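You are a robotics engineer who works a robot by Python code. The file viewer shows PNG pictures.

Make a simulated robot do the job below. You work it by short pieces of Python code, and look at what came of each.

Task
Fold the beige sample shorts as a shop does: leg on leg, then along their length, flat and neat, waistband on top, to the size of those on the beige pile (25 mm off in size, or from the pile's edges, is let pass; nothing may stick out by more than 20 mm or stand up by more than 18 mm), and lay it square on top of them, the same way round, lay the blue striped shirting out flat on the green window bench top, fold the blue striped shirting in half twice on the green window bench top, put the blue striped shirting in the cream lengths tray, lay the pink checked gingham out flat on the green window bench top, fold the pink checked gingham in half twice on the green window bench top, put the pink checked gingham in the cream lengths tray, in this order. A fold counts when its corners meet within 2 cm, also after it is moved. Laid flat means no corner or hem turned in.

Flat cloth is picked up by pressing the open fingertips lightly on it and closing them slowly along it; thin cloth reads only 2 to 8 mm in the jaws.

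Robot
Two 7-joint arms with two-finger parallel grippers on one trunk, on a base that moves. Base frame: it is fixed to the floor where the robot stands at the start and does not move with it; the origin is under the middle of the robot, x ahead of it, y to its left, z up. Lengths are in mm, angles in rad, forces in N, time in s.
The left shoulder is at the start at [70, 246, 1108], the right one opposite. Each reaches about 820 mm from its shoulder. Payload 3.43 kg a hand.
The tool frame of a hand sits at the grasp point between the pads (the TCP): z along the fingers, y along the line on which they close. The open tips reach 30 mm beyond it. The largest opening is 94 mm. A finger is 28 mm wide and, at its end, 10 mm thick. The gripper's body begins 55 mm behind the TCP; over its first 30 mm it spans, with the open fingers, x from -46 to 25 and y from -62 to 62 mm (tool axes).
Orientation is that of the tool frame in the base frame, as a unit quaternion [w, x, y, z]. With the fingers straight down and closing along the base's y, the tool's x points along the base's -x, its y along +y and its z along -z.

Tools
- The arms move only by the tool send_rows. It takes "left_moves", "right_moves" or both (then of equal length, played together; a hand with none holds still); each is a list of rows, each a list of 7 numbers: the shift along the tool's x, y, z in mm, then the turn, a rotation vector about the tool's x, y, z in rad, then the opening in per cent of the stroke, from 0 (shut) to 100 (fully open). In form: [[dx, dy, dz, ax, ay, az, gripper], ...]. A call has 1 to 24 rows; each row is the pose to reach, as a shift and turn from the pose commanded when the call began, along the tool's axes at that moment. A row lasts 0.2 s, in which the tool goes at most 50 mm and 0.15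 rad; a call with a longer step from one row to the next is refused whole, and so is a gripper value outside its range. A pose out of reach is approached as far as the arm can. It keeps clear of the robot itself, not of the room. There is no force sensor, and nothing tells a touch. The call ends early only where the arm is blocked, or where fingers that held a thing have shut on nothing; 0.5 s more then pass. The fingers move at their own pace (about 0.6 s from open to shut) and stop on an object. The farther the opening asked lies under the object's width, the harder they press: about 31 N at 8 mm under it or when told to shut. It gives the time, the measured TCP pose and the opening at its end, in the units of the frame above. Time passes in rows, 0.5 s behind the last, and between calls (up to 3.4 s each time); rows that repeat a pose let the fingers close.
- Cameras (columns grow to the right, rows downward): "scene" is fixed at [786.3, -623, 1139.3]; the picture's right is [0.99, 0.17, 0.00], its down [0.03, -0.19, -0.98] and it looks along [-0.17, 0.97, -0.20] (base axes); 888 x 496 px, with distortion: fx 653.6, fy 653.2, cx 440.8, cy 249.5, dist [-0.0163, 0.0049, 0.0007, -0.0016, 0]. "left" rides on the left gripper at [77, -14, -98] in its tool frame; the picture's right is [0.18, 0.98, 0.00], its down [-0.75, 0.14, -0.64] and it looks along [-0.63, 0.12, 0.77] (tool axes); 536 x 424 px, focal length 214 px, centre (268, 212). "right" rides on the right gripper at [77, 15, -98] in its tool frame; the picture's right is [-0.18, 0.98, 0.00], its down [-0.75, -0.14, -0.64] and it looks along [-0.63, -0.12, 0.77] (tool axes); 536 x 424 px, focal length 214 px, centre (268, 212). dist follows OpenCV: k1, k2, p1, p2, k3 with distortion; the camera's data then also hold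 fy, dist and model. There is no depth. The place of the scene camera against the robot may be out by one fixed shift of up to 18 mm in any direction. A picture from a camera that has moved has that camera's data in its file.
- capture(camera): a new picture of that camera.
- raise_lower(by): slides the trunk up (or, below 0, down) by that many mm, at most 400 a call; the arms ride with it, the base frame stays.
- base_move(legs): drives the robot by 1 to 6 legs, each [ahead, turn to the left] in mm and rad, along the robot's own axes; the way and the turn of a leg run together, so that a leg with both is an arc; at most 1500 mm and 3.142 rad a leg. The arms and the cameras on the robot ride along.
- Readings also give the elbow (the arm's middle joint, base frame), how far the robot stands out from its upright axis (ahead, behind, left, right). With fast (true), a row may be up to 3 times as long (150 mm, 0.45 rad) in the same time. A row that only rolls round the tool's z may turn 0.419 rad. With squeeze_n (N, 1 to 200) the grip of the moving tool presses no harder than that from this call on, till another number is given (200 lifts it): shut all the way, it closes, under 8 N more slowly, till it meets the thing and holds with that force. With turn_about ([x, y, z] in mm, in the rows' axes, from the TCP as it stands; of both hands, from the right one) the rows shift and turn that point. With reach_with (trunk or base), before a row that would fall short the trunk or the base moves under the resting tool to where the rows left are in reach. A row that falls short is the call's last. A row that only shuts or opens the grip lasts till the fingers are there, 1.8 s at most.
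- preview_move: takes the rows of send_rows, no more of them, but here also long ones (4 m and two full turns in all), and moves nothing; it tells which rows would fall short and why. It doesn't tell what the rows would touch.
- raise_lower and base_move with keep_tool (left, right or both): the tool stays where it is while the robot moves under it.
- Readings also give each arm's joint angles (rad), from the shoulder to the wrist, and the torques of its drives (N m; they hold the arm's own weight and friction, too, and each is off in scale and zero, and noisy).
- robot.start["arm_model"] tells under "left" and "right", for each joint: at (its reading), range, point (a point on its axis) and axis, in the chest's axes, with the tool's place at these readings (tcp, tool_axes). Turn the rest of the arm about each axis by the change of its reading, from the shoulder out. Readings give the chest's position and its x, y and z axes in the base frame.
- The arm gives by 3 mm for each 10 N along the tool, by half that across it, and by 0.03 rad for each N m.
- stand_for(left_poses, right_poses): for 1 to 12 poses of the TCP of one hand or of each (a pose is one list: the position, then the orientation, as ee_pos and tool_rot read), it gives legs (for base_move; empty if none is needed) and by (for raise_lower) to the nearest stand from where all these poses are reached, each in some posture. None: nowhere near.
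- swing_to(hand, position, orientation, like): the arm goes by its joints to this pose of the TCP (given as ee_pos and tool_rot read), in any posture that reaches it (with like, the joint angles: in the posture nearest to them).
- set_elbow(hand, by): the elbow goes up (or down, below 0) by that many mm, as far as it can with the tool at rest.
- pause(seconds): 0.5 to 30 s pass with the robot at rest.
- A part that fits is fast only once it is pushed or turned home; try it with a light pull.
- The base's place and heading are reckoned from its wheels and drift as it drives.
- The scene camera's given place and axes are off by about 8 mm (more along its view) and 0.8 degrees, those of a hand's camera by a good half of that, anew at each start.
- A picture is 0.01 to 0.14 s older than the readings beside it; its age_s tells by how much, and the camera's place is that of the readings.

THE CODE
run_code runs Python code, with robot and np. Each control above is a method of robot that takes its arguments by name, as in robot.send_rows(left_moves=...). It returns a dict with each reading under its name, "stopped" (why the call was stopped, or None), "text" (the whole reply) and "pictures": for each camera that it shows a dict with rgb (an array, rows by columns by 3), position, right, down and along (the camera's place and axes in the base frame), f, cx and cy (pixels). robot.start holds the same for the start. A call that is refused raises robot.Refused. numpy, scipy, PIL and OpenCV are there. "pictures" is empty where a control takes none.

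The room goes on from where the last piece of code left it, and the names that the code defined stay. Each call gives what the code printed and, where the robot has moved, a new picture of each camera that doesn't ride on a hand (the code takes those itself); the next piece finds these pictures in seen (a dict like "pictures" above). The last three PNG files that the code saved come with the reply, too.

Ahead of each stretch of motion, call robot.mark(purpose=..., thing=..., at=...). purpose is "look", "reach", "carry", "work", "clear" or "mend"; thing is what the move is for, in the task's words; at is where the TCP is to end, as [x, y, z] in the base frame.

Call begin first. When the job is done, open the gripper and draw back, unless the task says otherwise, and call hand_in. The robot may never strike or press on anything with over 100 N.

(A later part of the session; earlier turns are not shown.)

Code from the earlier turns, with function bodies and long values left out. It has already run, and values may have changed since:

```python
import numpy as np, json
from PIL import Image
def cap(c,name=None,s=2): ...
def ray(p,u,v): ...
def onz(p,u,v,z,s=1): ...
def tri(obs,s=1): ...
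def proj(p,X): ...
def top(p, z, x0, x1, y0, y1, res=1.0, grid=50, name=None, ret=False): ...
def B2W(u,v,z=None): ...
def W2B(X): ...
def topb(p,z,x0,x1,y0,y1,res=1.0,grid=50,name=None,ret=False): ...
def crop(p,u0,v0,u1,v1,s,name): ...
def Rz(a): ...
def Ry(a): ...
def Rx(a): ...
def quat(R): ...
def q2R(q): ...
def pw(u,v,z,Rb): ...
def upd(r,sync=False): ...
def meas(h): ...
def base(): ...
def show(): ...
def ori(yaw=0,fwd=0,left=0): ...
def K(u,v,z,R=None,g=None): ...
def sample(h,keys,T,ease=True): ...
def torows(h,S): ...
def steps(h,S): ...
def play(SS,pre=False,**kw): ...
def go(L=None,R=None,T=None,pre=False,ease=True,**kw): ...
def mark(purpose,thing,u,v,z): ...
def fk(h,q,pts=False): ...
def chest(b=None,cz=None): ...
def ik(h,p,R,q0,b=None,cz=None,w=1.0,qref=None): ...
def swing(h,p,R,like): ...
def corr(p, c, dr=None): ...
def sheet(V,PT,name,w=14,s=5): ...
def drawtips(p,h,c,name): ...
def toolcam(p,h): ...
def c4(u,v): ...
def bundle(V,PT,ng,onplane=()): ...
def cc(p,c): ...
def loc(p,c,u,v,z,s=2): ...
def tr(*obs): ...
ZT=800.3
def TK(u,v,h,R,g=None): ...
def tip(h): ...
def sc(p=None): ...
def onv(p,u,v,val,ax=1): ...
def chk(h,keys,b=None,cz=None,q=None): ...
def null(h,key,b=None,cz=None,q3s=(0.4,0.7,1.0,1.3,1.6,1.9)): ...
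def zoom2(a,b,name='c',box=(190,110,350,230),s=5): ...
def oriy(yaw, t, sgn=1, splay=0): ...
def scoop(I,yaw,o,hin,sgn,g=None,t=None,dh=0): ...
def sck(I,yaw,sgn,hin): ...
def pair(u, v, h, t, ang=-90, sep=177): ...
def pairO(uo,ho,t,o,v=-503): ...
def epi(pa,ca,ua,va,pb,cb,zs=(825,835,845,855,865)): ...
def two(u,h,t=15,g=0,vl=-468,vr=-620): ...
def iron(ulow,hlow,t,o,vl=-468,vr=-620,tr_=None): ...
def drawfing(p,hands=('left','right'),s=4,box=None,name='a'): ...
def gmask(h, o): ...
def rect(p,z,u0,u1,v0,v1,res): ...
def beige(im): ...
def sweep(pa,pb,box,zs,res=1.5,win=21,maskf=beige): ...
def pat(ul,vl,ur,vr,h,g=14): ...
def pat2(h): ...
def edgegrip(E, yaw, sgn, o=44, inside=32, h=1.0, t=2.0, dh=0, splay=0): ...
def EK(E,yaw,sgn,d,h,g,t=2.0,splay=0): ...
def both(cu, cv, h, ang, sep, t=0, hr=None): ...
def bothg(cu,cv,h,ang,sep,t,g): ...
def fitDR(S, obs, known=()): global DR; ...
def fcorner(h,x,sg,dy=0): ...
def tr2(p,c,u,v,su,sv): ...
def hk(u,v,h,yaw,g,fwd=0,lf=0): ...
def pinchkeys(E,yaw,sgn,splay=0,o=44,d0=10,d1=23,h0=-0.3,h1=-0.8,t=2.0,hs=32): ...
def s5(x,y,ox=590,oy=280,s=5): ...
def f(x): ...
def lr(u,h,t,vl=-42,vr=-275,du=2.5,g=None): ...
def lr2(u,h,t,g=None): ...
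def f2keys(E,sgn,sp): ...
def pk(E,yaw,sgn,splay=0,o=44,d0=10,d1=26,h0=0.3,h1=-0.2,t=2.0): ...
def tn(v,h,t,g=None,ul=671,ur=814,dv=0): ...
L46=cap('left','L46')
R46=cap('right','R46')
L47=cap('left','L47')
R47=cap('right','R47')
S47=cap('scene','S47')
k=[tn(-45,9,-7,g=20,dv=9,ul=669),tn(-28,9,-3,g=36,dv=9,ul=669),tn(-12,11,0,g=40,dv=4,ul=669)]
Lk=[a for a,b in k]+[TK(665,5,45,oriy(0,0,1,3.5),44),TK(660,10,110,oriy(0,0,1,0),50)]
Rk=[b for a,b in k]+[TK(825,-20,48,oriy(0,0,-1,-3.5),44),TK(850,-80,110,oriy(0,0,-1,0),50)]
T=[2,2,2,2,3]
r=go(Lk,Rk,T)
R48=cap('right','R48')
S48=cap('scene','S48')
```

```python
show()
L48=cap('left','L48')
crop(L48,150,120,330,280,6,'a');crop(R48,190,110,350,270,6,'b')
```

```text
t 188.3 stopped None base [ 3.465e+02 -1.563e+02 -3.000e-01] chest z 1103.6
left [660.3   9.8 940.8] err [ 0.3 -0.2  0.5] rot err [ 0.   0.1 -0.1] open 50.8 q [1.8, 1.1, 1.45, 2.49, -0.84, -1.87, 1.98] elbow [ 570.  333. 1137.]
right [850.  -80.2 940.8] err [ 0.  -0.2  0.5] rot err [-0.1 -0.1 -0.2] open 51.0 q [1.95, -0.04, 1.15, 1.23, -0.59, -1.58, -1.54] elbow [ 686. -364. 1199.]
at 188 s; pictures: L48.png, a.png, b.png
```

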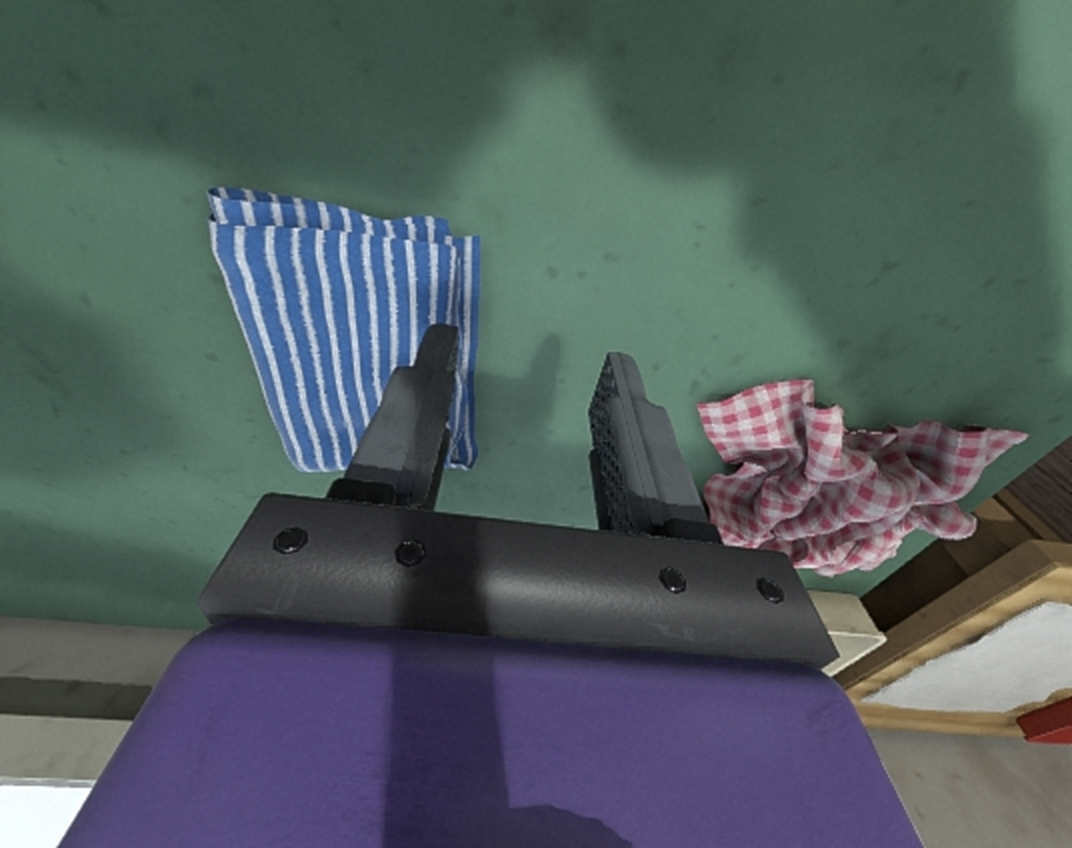

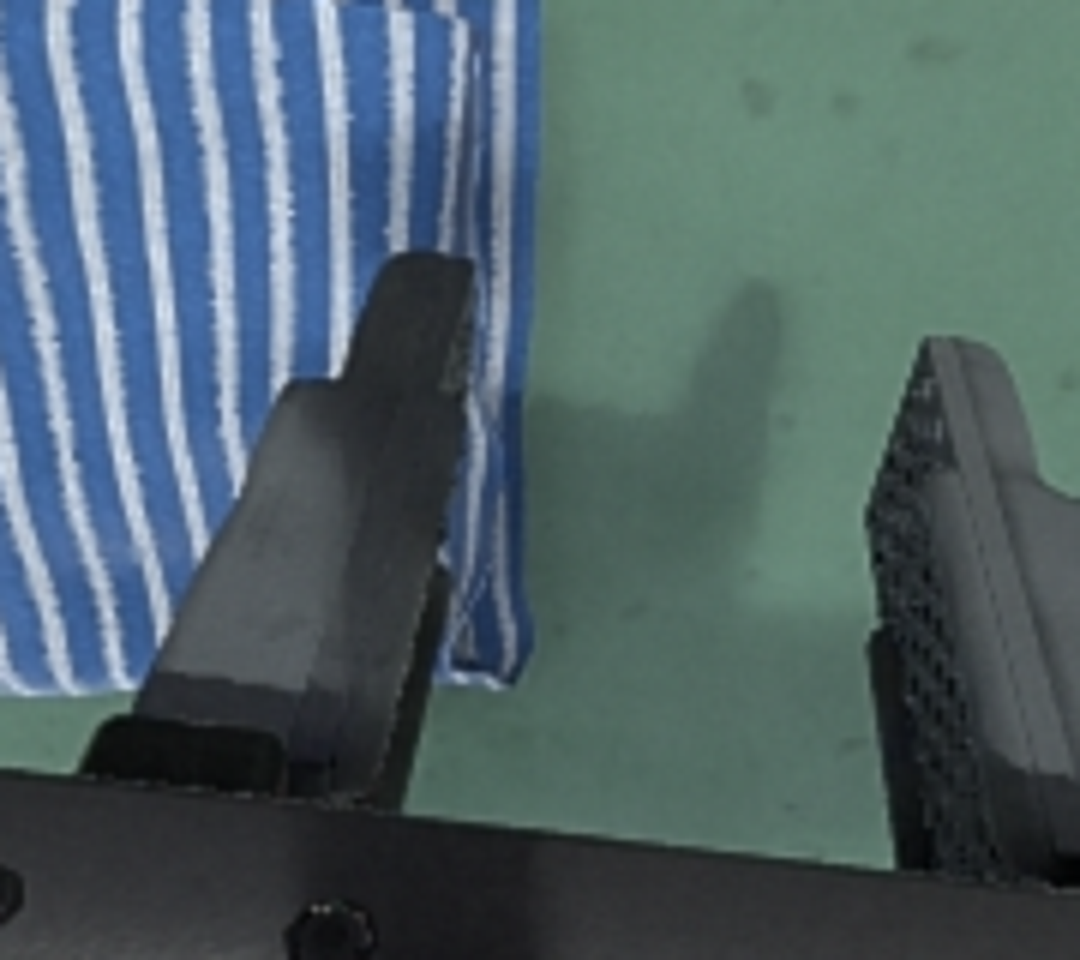

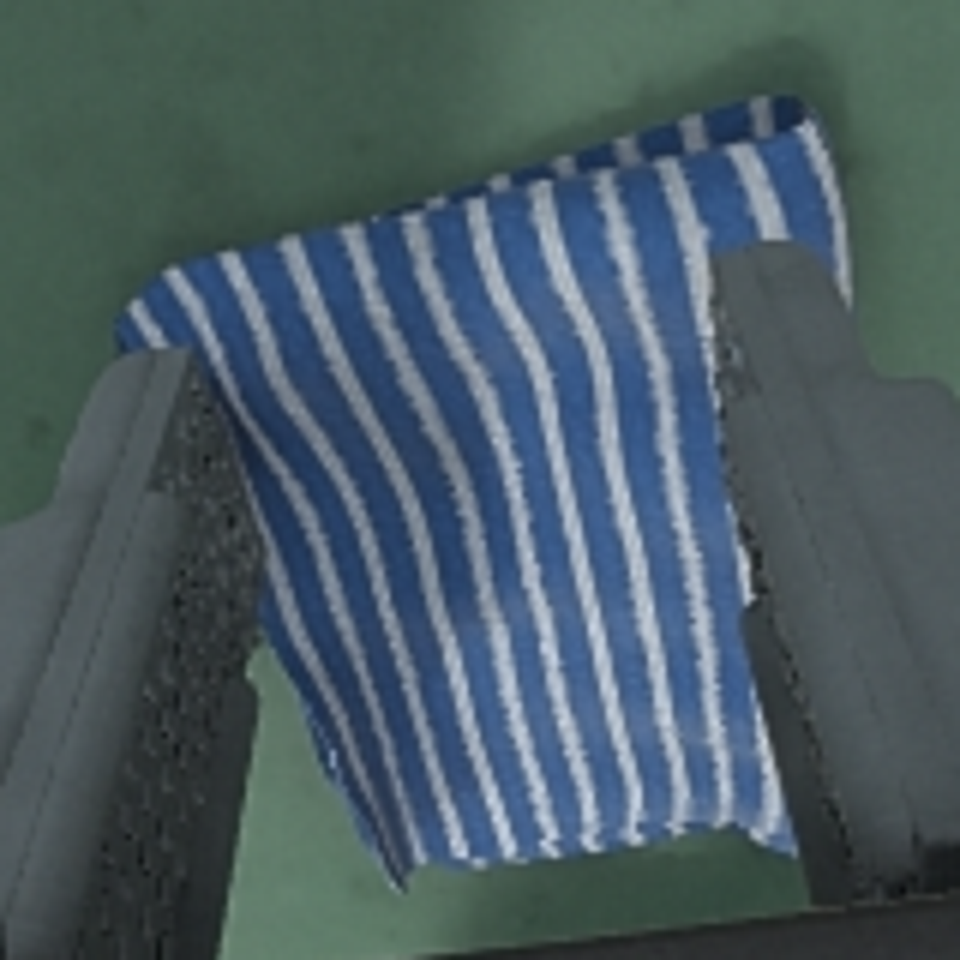

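```python
crop(L48,195,95,255,145,18,'a');crop(R48,235,220,285,270,18,'b');crop(S48,415,335,465,385,18,'c')
```

```text
at 188 s; pictures: a.png, b.png, c.png
```

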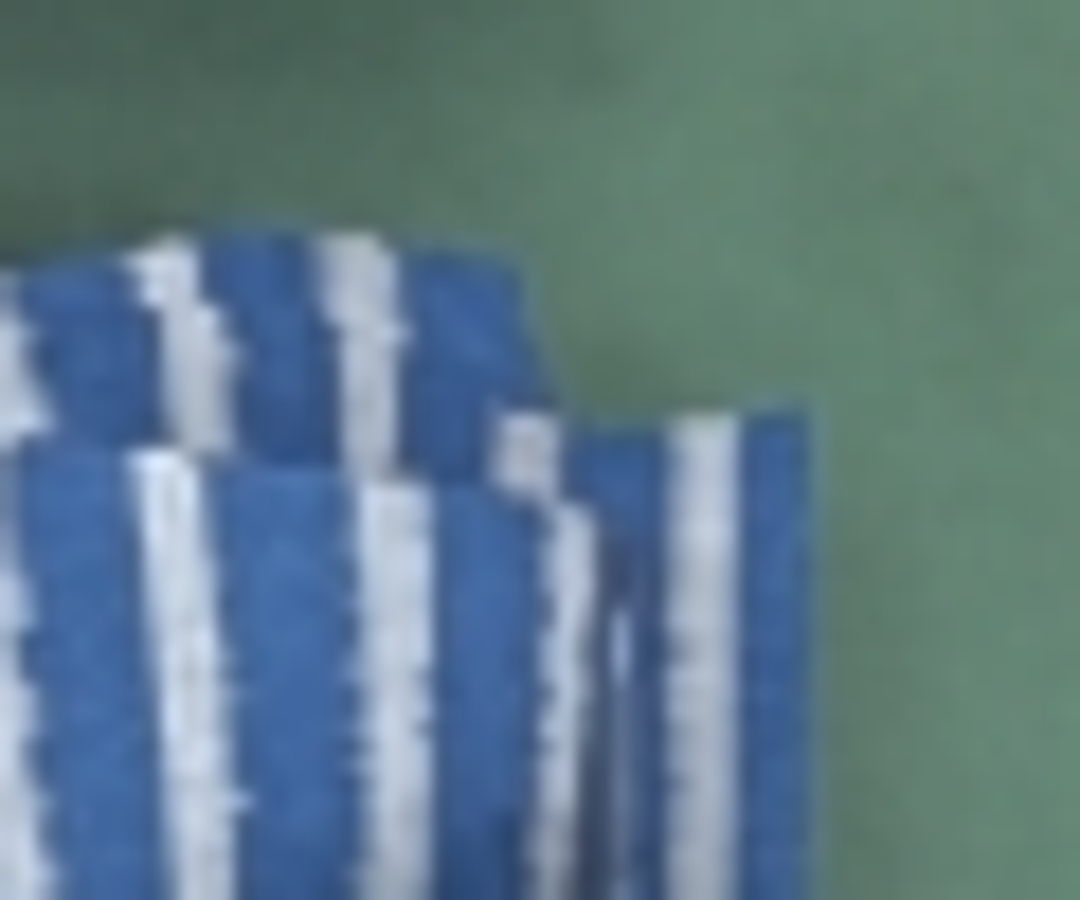

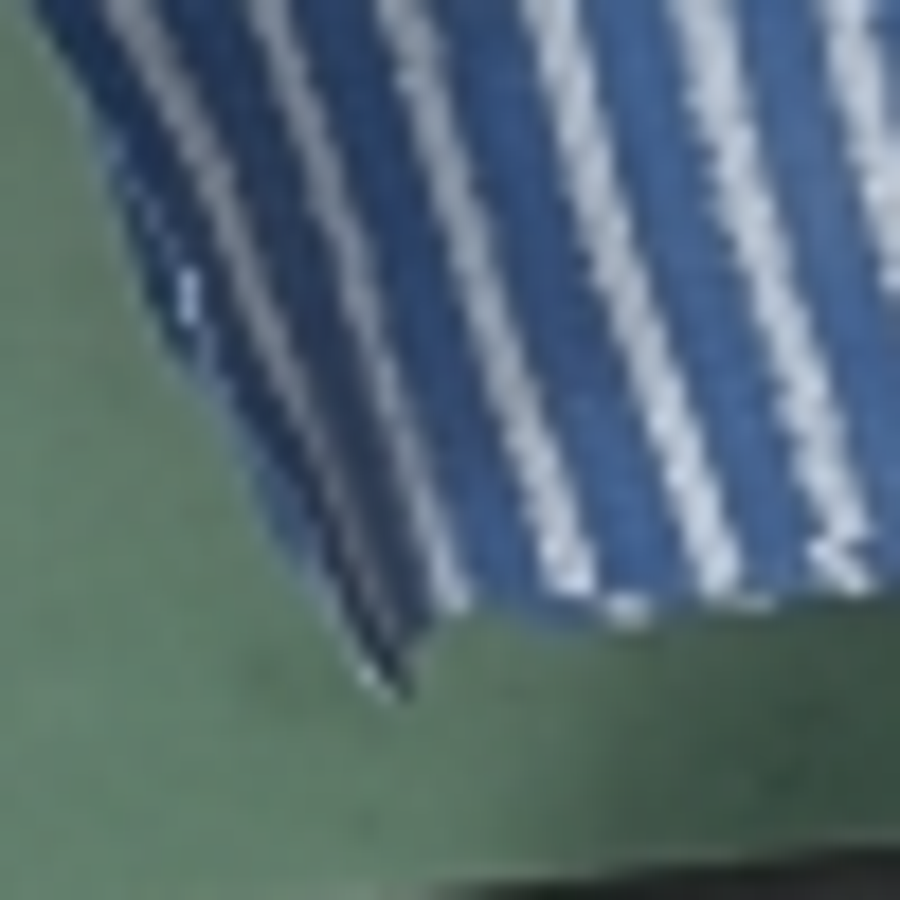

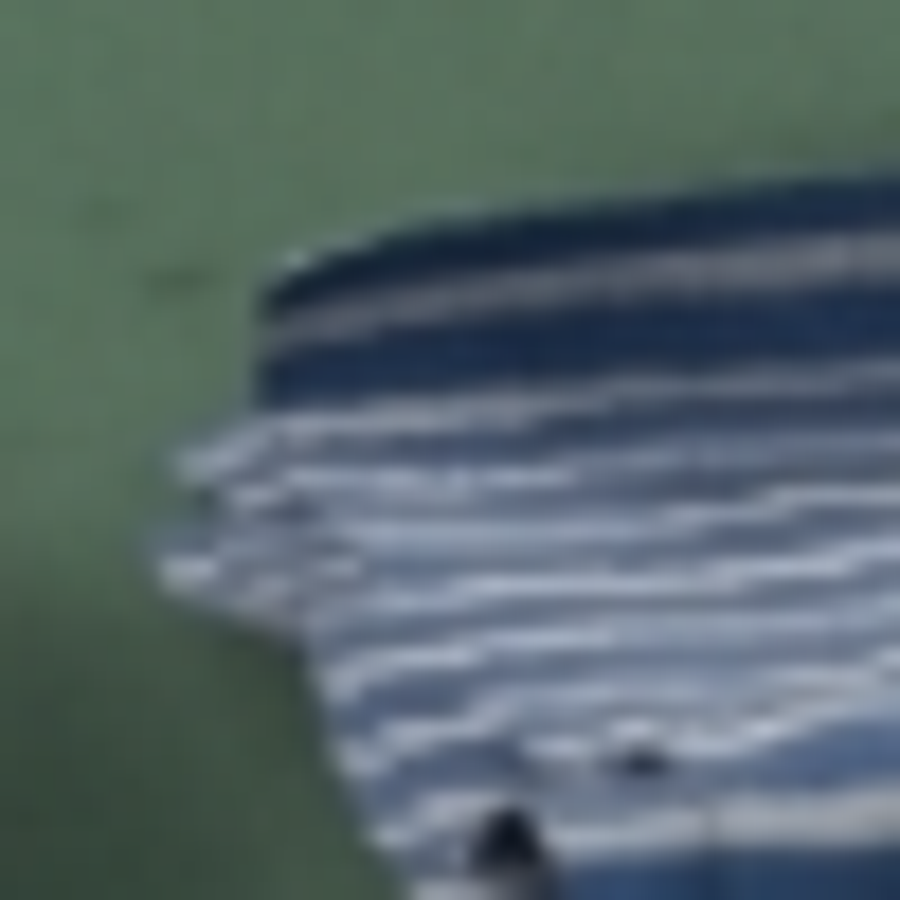

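```python
Sc=sc(S48)
def p2(x0,y0,s,x,y): return (2*(x0+x/s),2*(y0+y/s))
A=p2(195,95,18,805,410);B=p2(195,95,18,510,260);C=p2(195,95,18,625,620);D=p2(195,95,18,540,495)
Rt=p2(235,220,18,405,695)
for n,q in (('A',A),('B',B),('C',C),('D',D)):
    print(n,[loc(L48,'left',*q,ZT+h).tolist() for h in(2,10,20,30)])
print('C tri',tr((L48,'left',*C),(R48,'right',*Rt)))
for n,q in(('A',A),('B',B),('C',C)):
    for m,s in (('P1',(425-.5,360.6-.5)),('P2',(423.9-.5,366-.5)),('P3',(430-.5,351-.5))):
        print(n,m,tr2(L48,'left',*q,*s))
print('R-P3',tr2(R48,'right',*Rt,429.5,350.5))
topb(cc(L48,'left'),ZT+6,620,860,-180,10,0.25,20,'a')
```

```text
A [[649.5, -21.1, 802.3], [647.0, -20.6, 810.3], [643.9, -19.8, 820.3], [640.9, -19.1, 830.3]]
B [[644.4, -38.7, 802.3], [642.1, -37.5, 810.3], [639.2, -36.1, 820.3], [636.4, -34.6, 830.3]]
C [[663.7, -30.7, 802.3], [660.8, -29.8, 810.3], [657.1, -28.7, 820.3], [653.5, -27.6, 830.3]]
D [[657.3, -36.3, 802.3], [654.5, -35.2, 810.3], [651.1, -33.8, 820.3], [647.8, -32.5, 830.3]]
C tri (array([658. , -28.2, 818.5]), [0.8, 0.8])
A P1 (array([648.6, -21. , 802. ]), [0.9, 0.9])
A P2 (array([648.7, -21.3, 794.5]), [3.0, 3.0])
A P3 (array([650.7, -20.9, 814.5]), [4.8, 4.8])
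B P1 (array([643.3, -38. , 808.3]), [0.6, 0.6])
B P2 (array([643.4, -38.8, 801.1]), [1.3, 1.3])
B P3 (array([645.6, -37. , 820.4]), [6.2, 6.2])
C P1 (array([653.4, -29.3, 807.6]), [7.9, 7.9])
C P2 (array([653.6, -29.9, 800.5]), [10.2, 10.2])
C P3 (array([655.5, -28.6, 819.3]), [1.9, 1.9])
R-P3 (array([654.7, -26.3, 816.9]), [1.0, 1.0])
at 188 s; pictures: a.png
```

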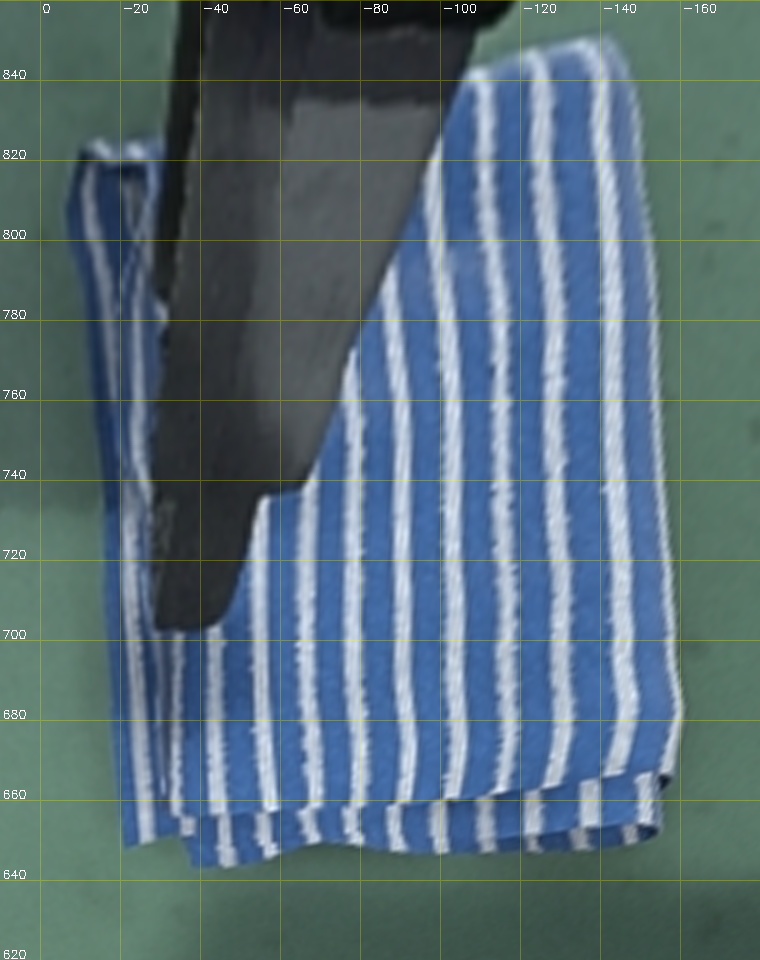

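```python
q47=p2(150,90,5,708,350)
print([loc(L47,'left',*q47,ZT+h).tolist() for h in(2,6,10)])
print(tr((L47,'left',*q47),(L46,'left',641,298)))
print(tr((L47,'left',*q47),(L48,'left',*B)))
q47r=p2(180,80,5,292,415)
print([loc(R47,'right',*q47r,ZT+h).tolist() for h in(2,6,10)],tr((R47,'right',*q47r),(R46,'right',411,289)))
Fq=p2(150,120,6,515,685);Fr=p2(190,110,6,118,325)
print('top far corner',tr((L48,'left',*Fq),(R48,'right',*Fr)),[loc(R48,'right',*Fr,ZT+h).tolist() for h in(2,10,20)])
ims=[]
for p in (L46,L47,L48):
    topb(cc(p,'left'),ZT+5,625,705,-80,0,0.16,10,'tmp');ims.append(Image.open('tmp.png').copy())
W=sum(i.width for i in ims);im=Image.new('RGB',(W,ims[0].height));x=0
for i in ims: im.paste(i,(x,0));x+=i.width
im.save('a.png')
ims=[]
for p in (R46,R47,R48):
    topb(cc(p,'right'),ZT+5,780,860,-80,0,0.16,10,'tmp');ims.append(Image.open('tmp.png').copy())
im=Image.new('RGB',(W,ims[0].height));x=0
for i in ims: im.paste(i,(x,0));x+=i.width
im.save('b.png')
crop(L48,205,200,255,250,18,'c')
```

```text
[[647.3, -38.4, 802.3], [645.2, -38.6, 806.3], [643.1, -38.7, 810.3]]
(array([633. , -36.7, 832.3]), [3.0, 3.0])
(array([642.5, -38.2, 810.3]), [0.7, 0.7])
[[825.8, -26.3, 802.3], [827.9, -26.6, 806.3], [830.0, -26.9, 810.3]] (array([842. , -29.9, 831.5]), [1.8, 1.8])
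top far corner (array([820.3,  -8.7, 808.8]), [0.6, 0.6]) [[817.4, -5.6, 802.3], [821.0, -8.6, 810.3], [825.5, -12.4, 820.3]]
at 188 s; pictures: tmp.png, b.png, c.png
```

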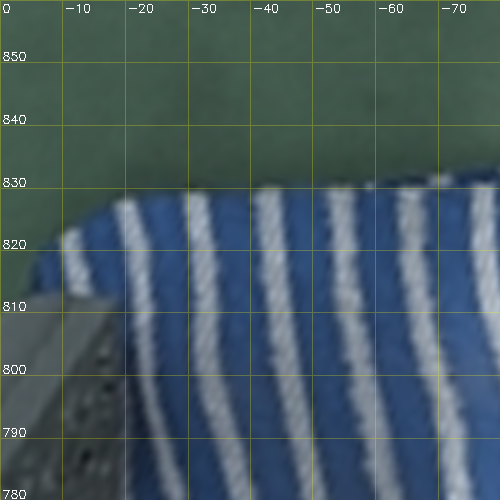

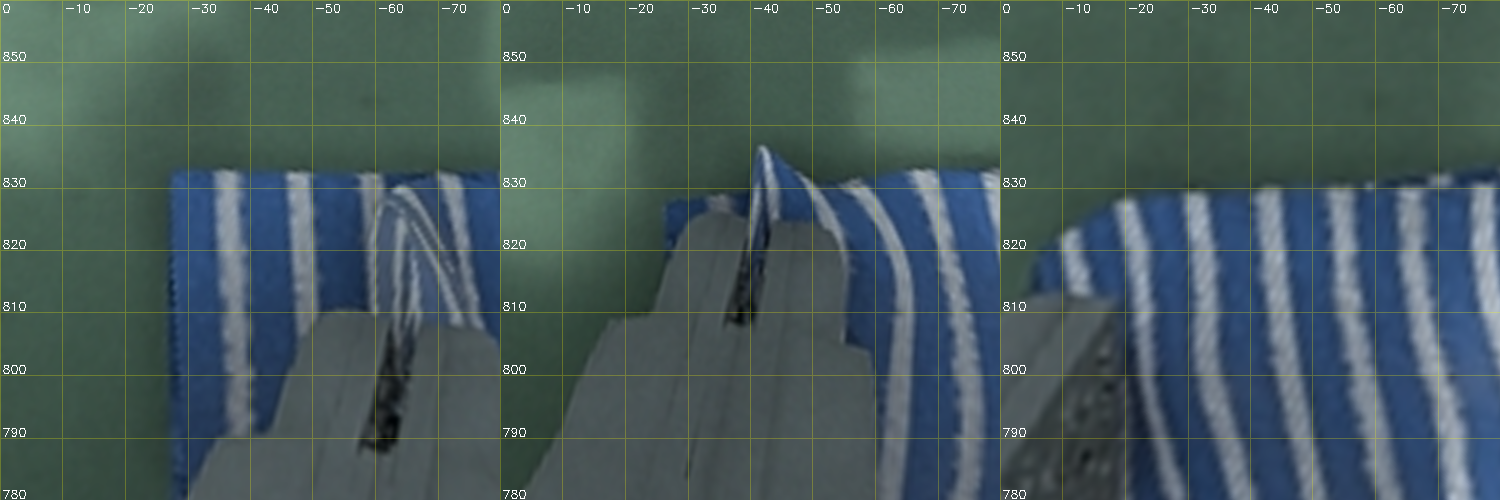

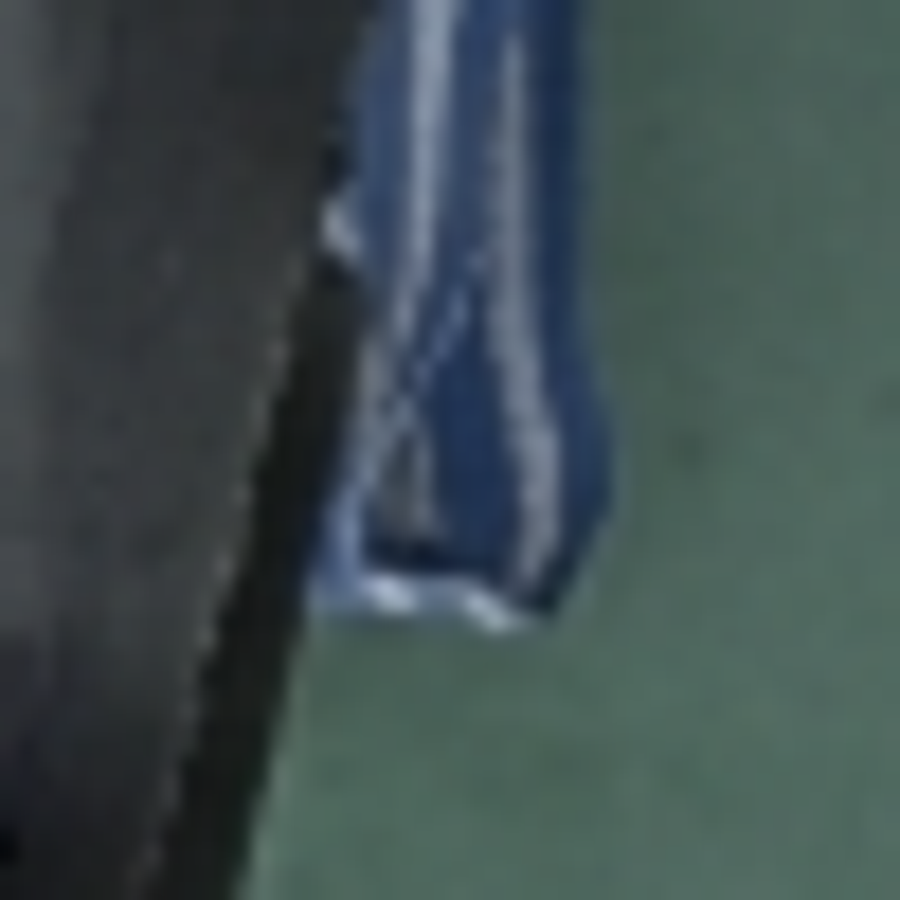

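View a.png

```text
The path a.png is not an absolute path, it should start with `/`. Maybe you meant /a.png?
```

```python
Image.open('a.png').save('d.png')
```

```text
at 188 s; pictures: d.png
```

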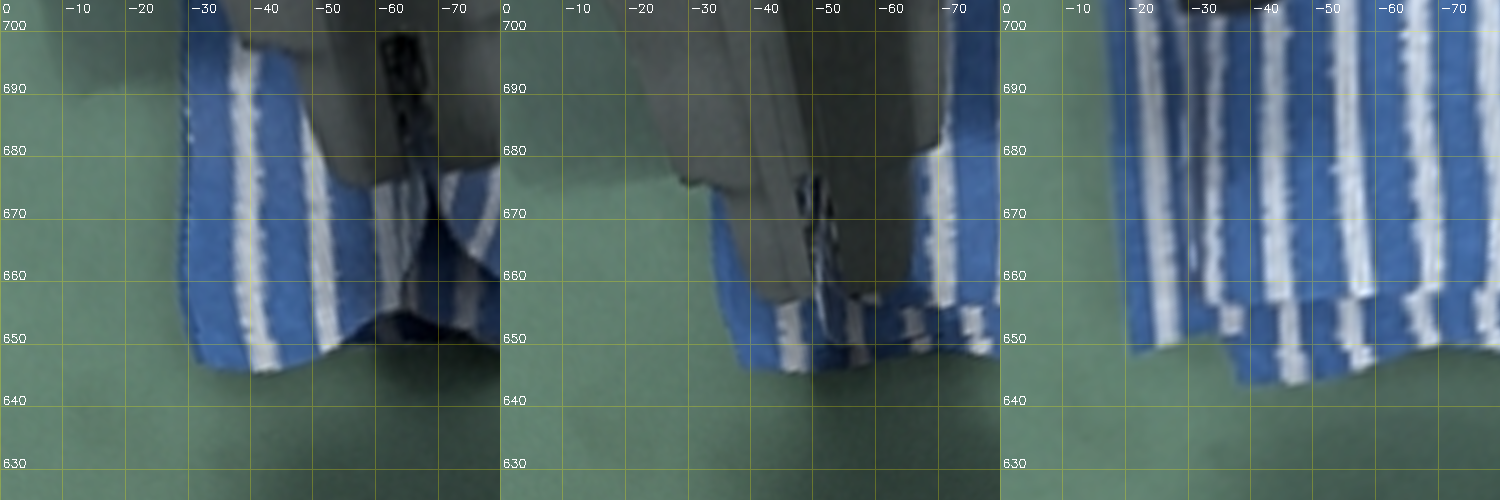

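```python
def ifk(side,u,vin,hin,o,t,g=None,sp=3.5):
    # inner (-v) finger's pad edge at (u,vin,hin); outer finger on the +v side; t<0 lowers the outer one
    R=oriy(0,t,1,sp) if side=='L' else oriy(0,t,-1,-sp)
    y=Rx(t)@np.array([0,1.,0]);m=np.array([u,vin,hin])+o/2*y
    return TK(*m,R,o if g is None else g)
def seq(side,u,v0,t=-7):
    return [ifk(side,u,v0,34,38,t),ifk(side,u,v0,14,38,t),ifk(side,u,v0,5.0,38,t),ifk(side,u,v0+1,3.6,24,t),ifk(side,u,v0+2,3.4,15,t),ifk(side,u,v0+2,5.5,3,t,g=2),ifk(side,u,v0+2,8,2,t,g=0)]
Lk=seq('L',667,-41);Rk=seq('R',810,-33)
r=go(Lk,Rk,[4,2,2,2,2,2,1],pre=True,ease=False);print(r['text'][:900])
```

```text
rows 15 {'left': [20.94, 0.034], 'right': [27.912, 0.034]}
every row is in reach
every row is in reach
at 188 s; pictures: scene
```

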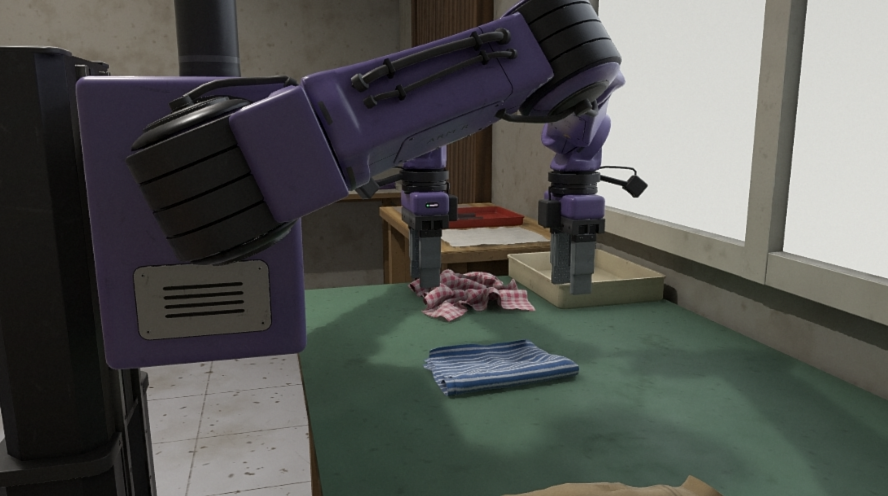

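```python
mark('mend','blue striped shirting',667,-22,ZT+56)
r=go([ifk('L',667,-41,28,38,-7)],[ifk('R',810,-33,28,38,-7)],[5])
L49=cap('left','L49'); R49=cap('right','R49'); S49=cap('scene','S49')
crop(L49,170,90,370,240,5,'a');crop(R49,170,80,390,240,5,'b');crop(S49,400,290,610,410,5,'c')
```

```text
rows 5 {'left': [22.175, 0.034], 'right': [28.756, 0.034]}
t 190.1 stopped None base [ 3.465e+02 -1.563e+02 -3.000e-01] chest z 1101.8
left [665.1 -18.4 855.5] err [-0.1  0.  -0.2] rot err [ 0.   0.1 -0. ] open 37.8 q [1.55, 1.07, 1.36, 2.49, -1.34, -1.57, 1.91] elbow [ 580.  328. 1092.]
right [811.8 -10.4 855.6] err [-0.1  0.1 -0.1] rot err [ 0.  0. -0.] open 37.0 q [1.77, -0.39, 1.05, 0.91, -0.53, -1.65, -1.49] elbow [ 670. -271. 1138.]
at 190 s; pictures: scene, a.png, b.png, c.png
```

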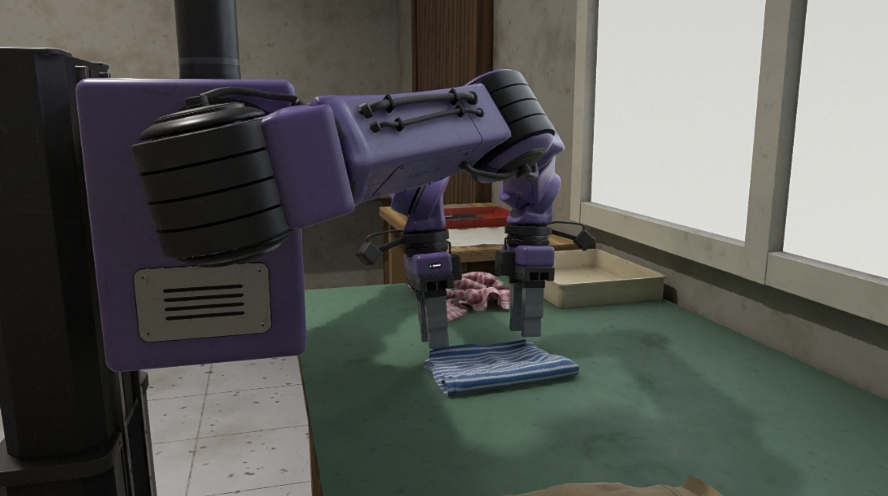

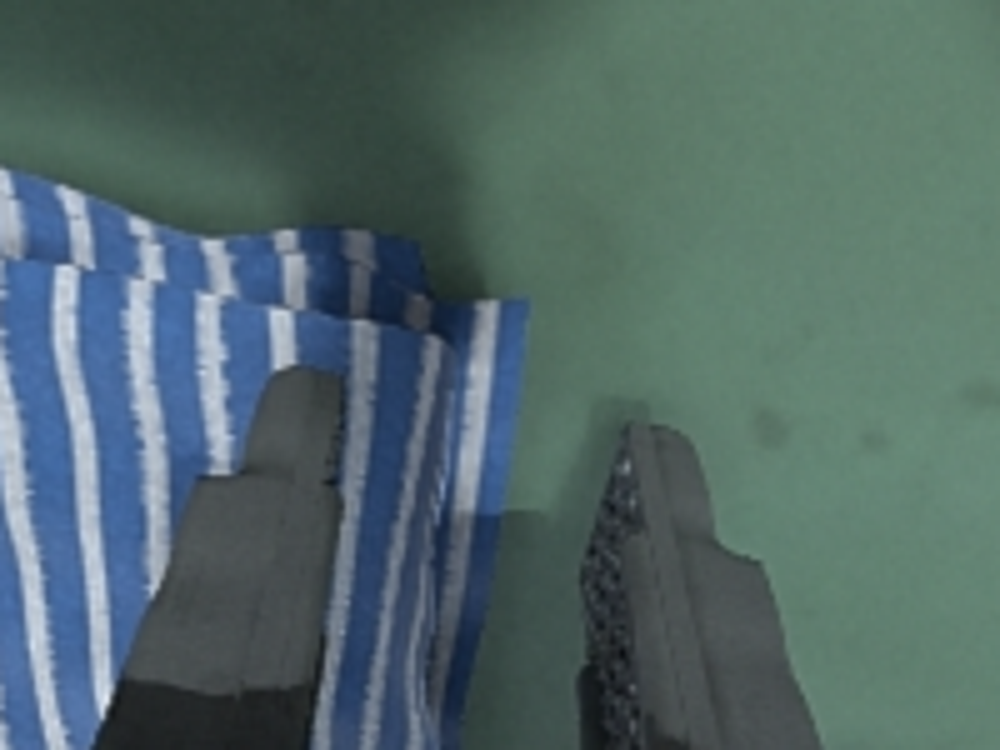

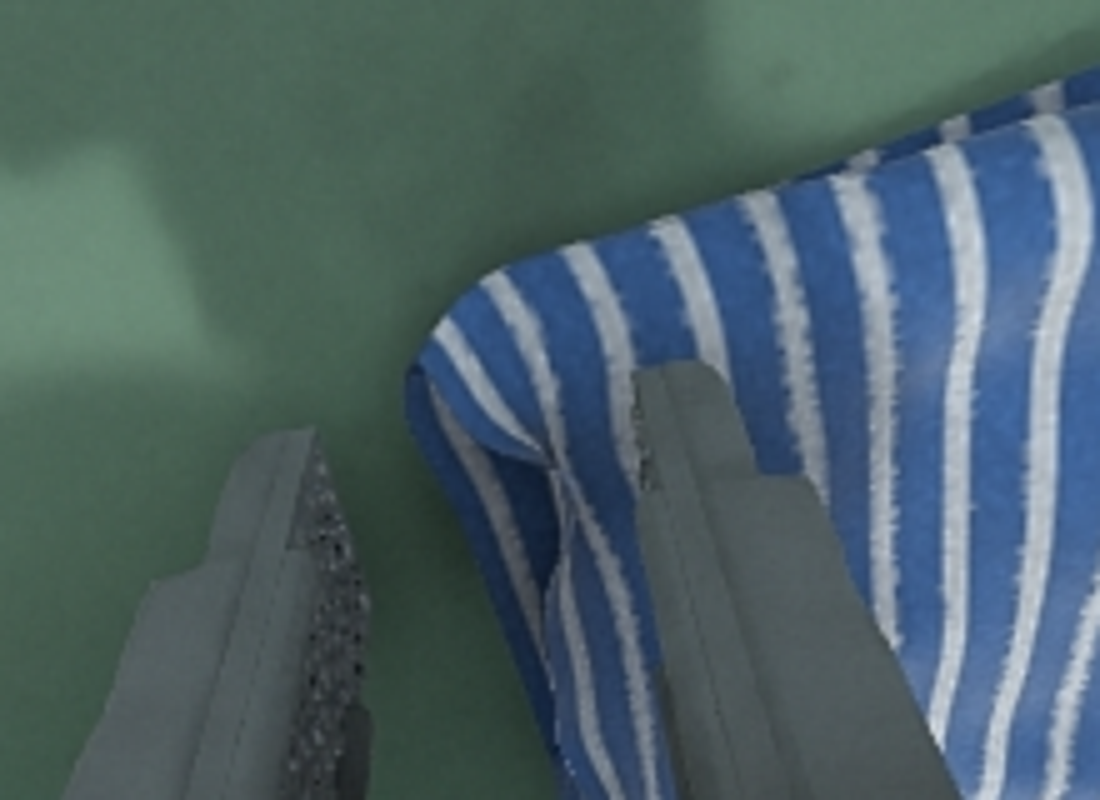

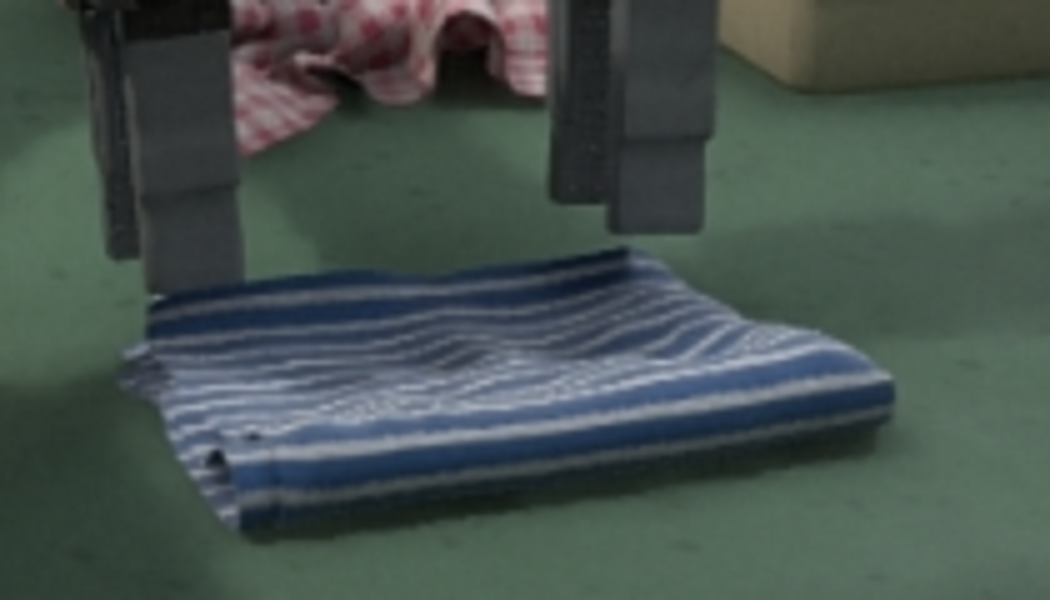

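```python
Lk=seq('L',667,-42)[1:];Rk=seq('R',809,-34)[1:]
T=[1,2,3,2,2,1]
r=go(Lk,Rk,T,pre=True,ease=False);print(r['text'][:200])
assert 'short' not in r['text']
mark('mend','blue striped shirting',667,-38,ZT+36)
r=go(Lk,Rk,T,ease=False)
L50=cap('left','L50'); R50=cap('right','R50'); S50=cap('scene','S50')
crop(L50,170,90,370,240,5,'a');crop(R50,170,80,390,240,5,'b');crop(S50,400,290,610,410,5,'c')
```

```text
rows 11 {'left': [14.036, 0.0], 'right': [14.071, 0.0]}
every row is in reach
every row is in reach
rows 11 {'left': [14.036, 0.0], 'right': [14.071, 0.0]}
t 192.8 stopped None base [ 3.465e+02 -1.563e+02 -3.000e-01] chest z 1103.5
left [665.6 -35.  838.4] err [0.4 0.3 0.5] rot err [ 0.1  0.2 -0.1] open 1.9 q [1.48, 0.99, 1.36, 2.45, -1.42, -1.55, 1.96] elbow [ 599.  314. 1082.]
right [810.3 -27.1 837.2] err [-0.5  0.2 -0.7] rot err [0.  0.  0.1] open 2.7 q [1.75, -0.33, 1.04, 1.0, -0.6, -1.59, -1.49] elbow [ 678. -287. 1136.]
at 193 s; pictures: scene, a.png, b.png, c.png
```

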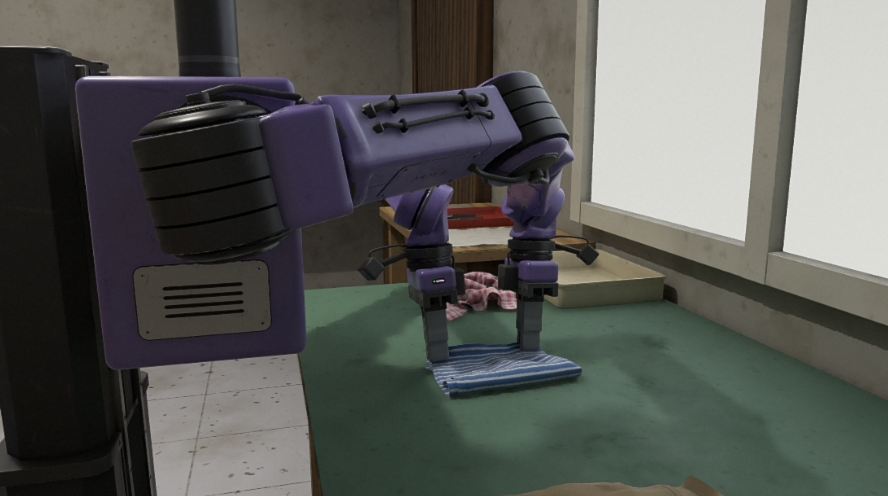

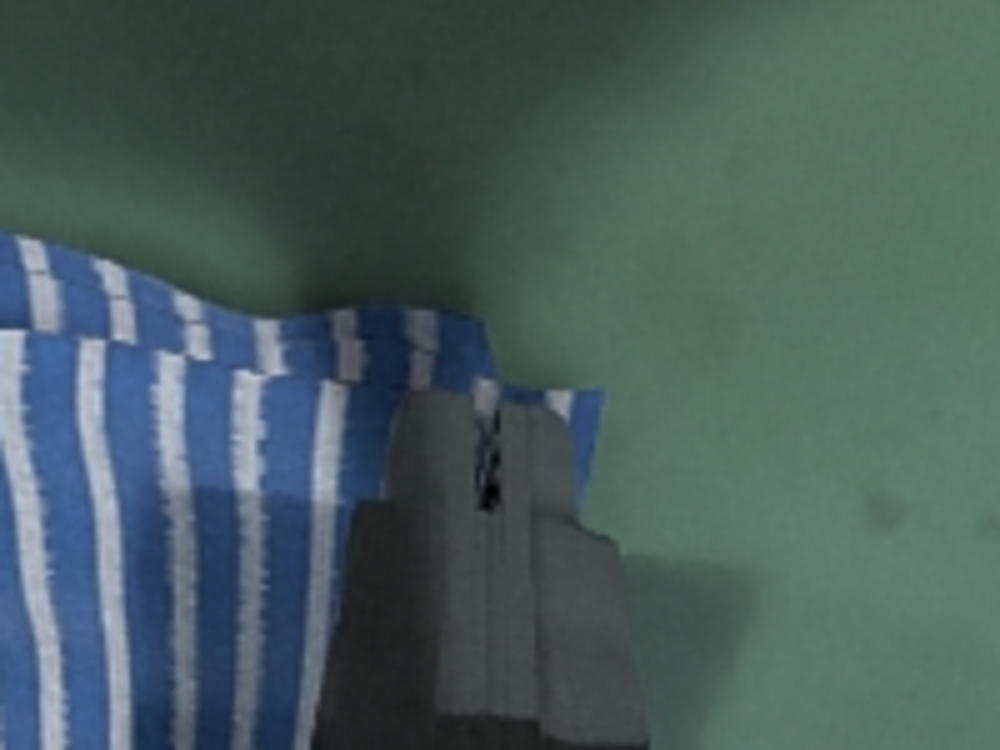

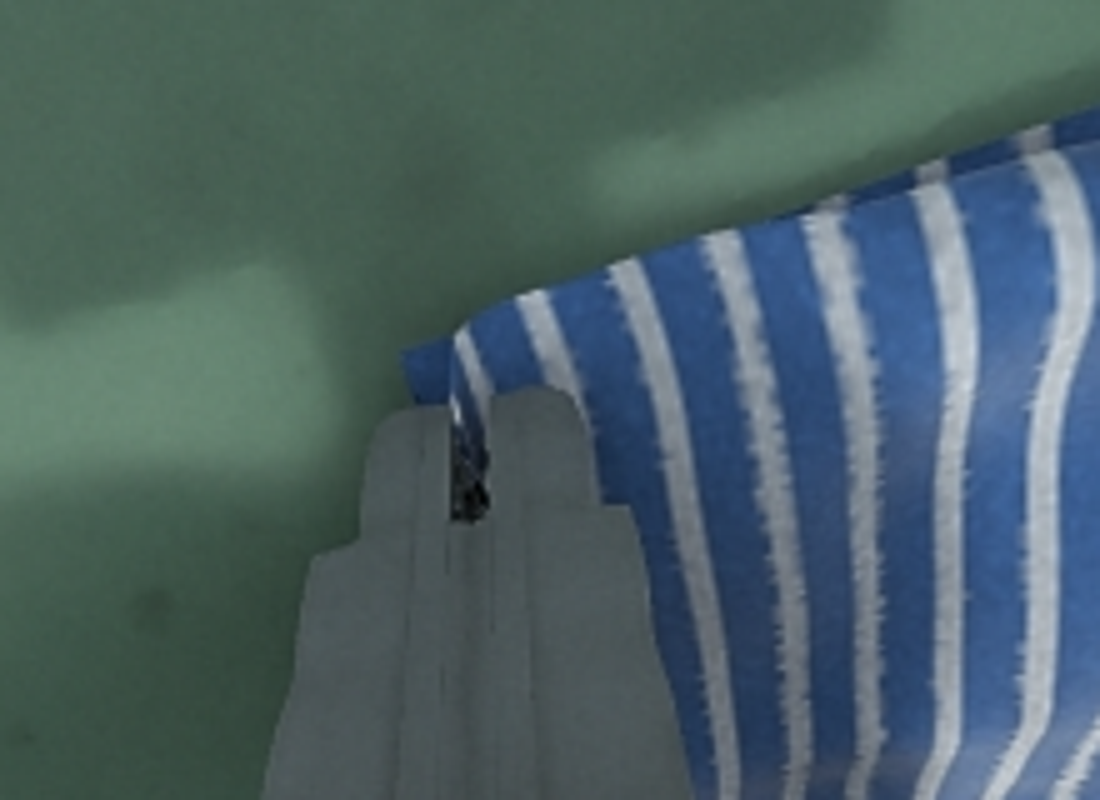

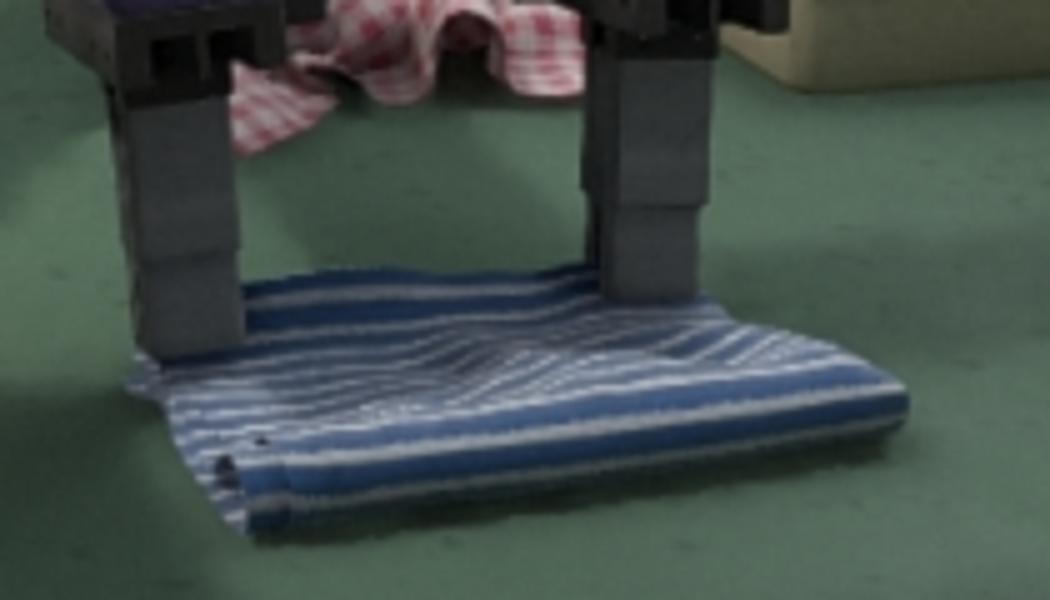

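```python
print(tip('left'),tip('right'))
def corners(L,R=None):
    pass
print('A',loc(L50,'left',*p2(170,90,5,602,390),ZT+3),'B',loc(L50,'left',*p2(170,90,5,483,320),ZT+8),'lowfar',loc(R50,'right',*p2(170,80,5,402,352),ZT+3))
k=[tn(-47,16,-7,dv=8,ul=666,ur=809),tn(-60,16,-7,dv=8,ul=664,ur=809)]
r=go([a for a,b in k],[b for a,b in k],[2,3],pre=True);assert 'short' not in r['text']
mark('mend','blue striped shirting',664,-58,ZT+46)
r=go([a for a,b in k],[b for a,b in k],[2,3])
L51=cap('left','L51'); R51=cap('right','R51'); S51=cap('scene','S51')
crop(L51,150,90,350,240,5,'a');crop(R51,170,80,390,240,5,'b');crop(S51,400,290,610,410,5,'c')
```

```text
[667.3 -38.6   8.4] [808.5 -30.8   7.2]
A [651.1 -24.6 803.3] B [642.3 -42.4 808.3] lowfar [827.6 -23.2 803.3]
rows 5 {'left': [5.888, 0.0], 'right': [5.872, 0.0]}
every row is in reach
rows 5 {'left': [5.888, 0.0], 'right': [5.872, 0.0]}
t 194.1 stopped None base [ 3.465e+02 -1.563e+02 -3.000e-01] chest z 1103.6
left [662.3 -56.3 846.9] err [0.1 0.1 0.9] rot err [ 0.2  0.2 -0.1] open 1.9 q [1.52, 0.9, 1.36, 2.44, -1.38, -1.57, 2.04] elbow [ 619.  296. 1087.]
right [810.5 -48.4 846.1] err [-0.3 -0.1  0.1] rot err [0.  0.  0.1] open 2.7 q [1.8, -0.25, 1.04, 1.12, -0.61, -1.56, -1.48] elbow [ 684. -309. 1151.]
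at 194 s; pictures: scene, a.png, b.png, c.png
```

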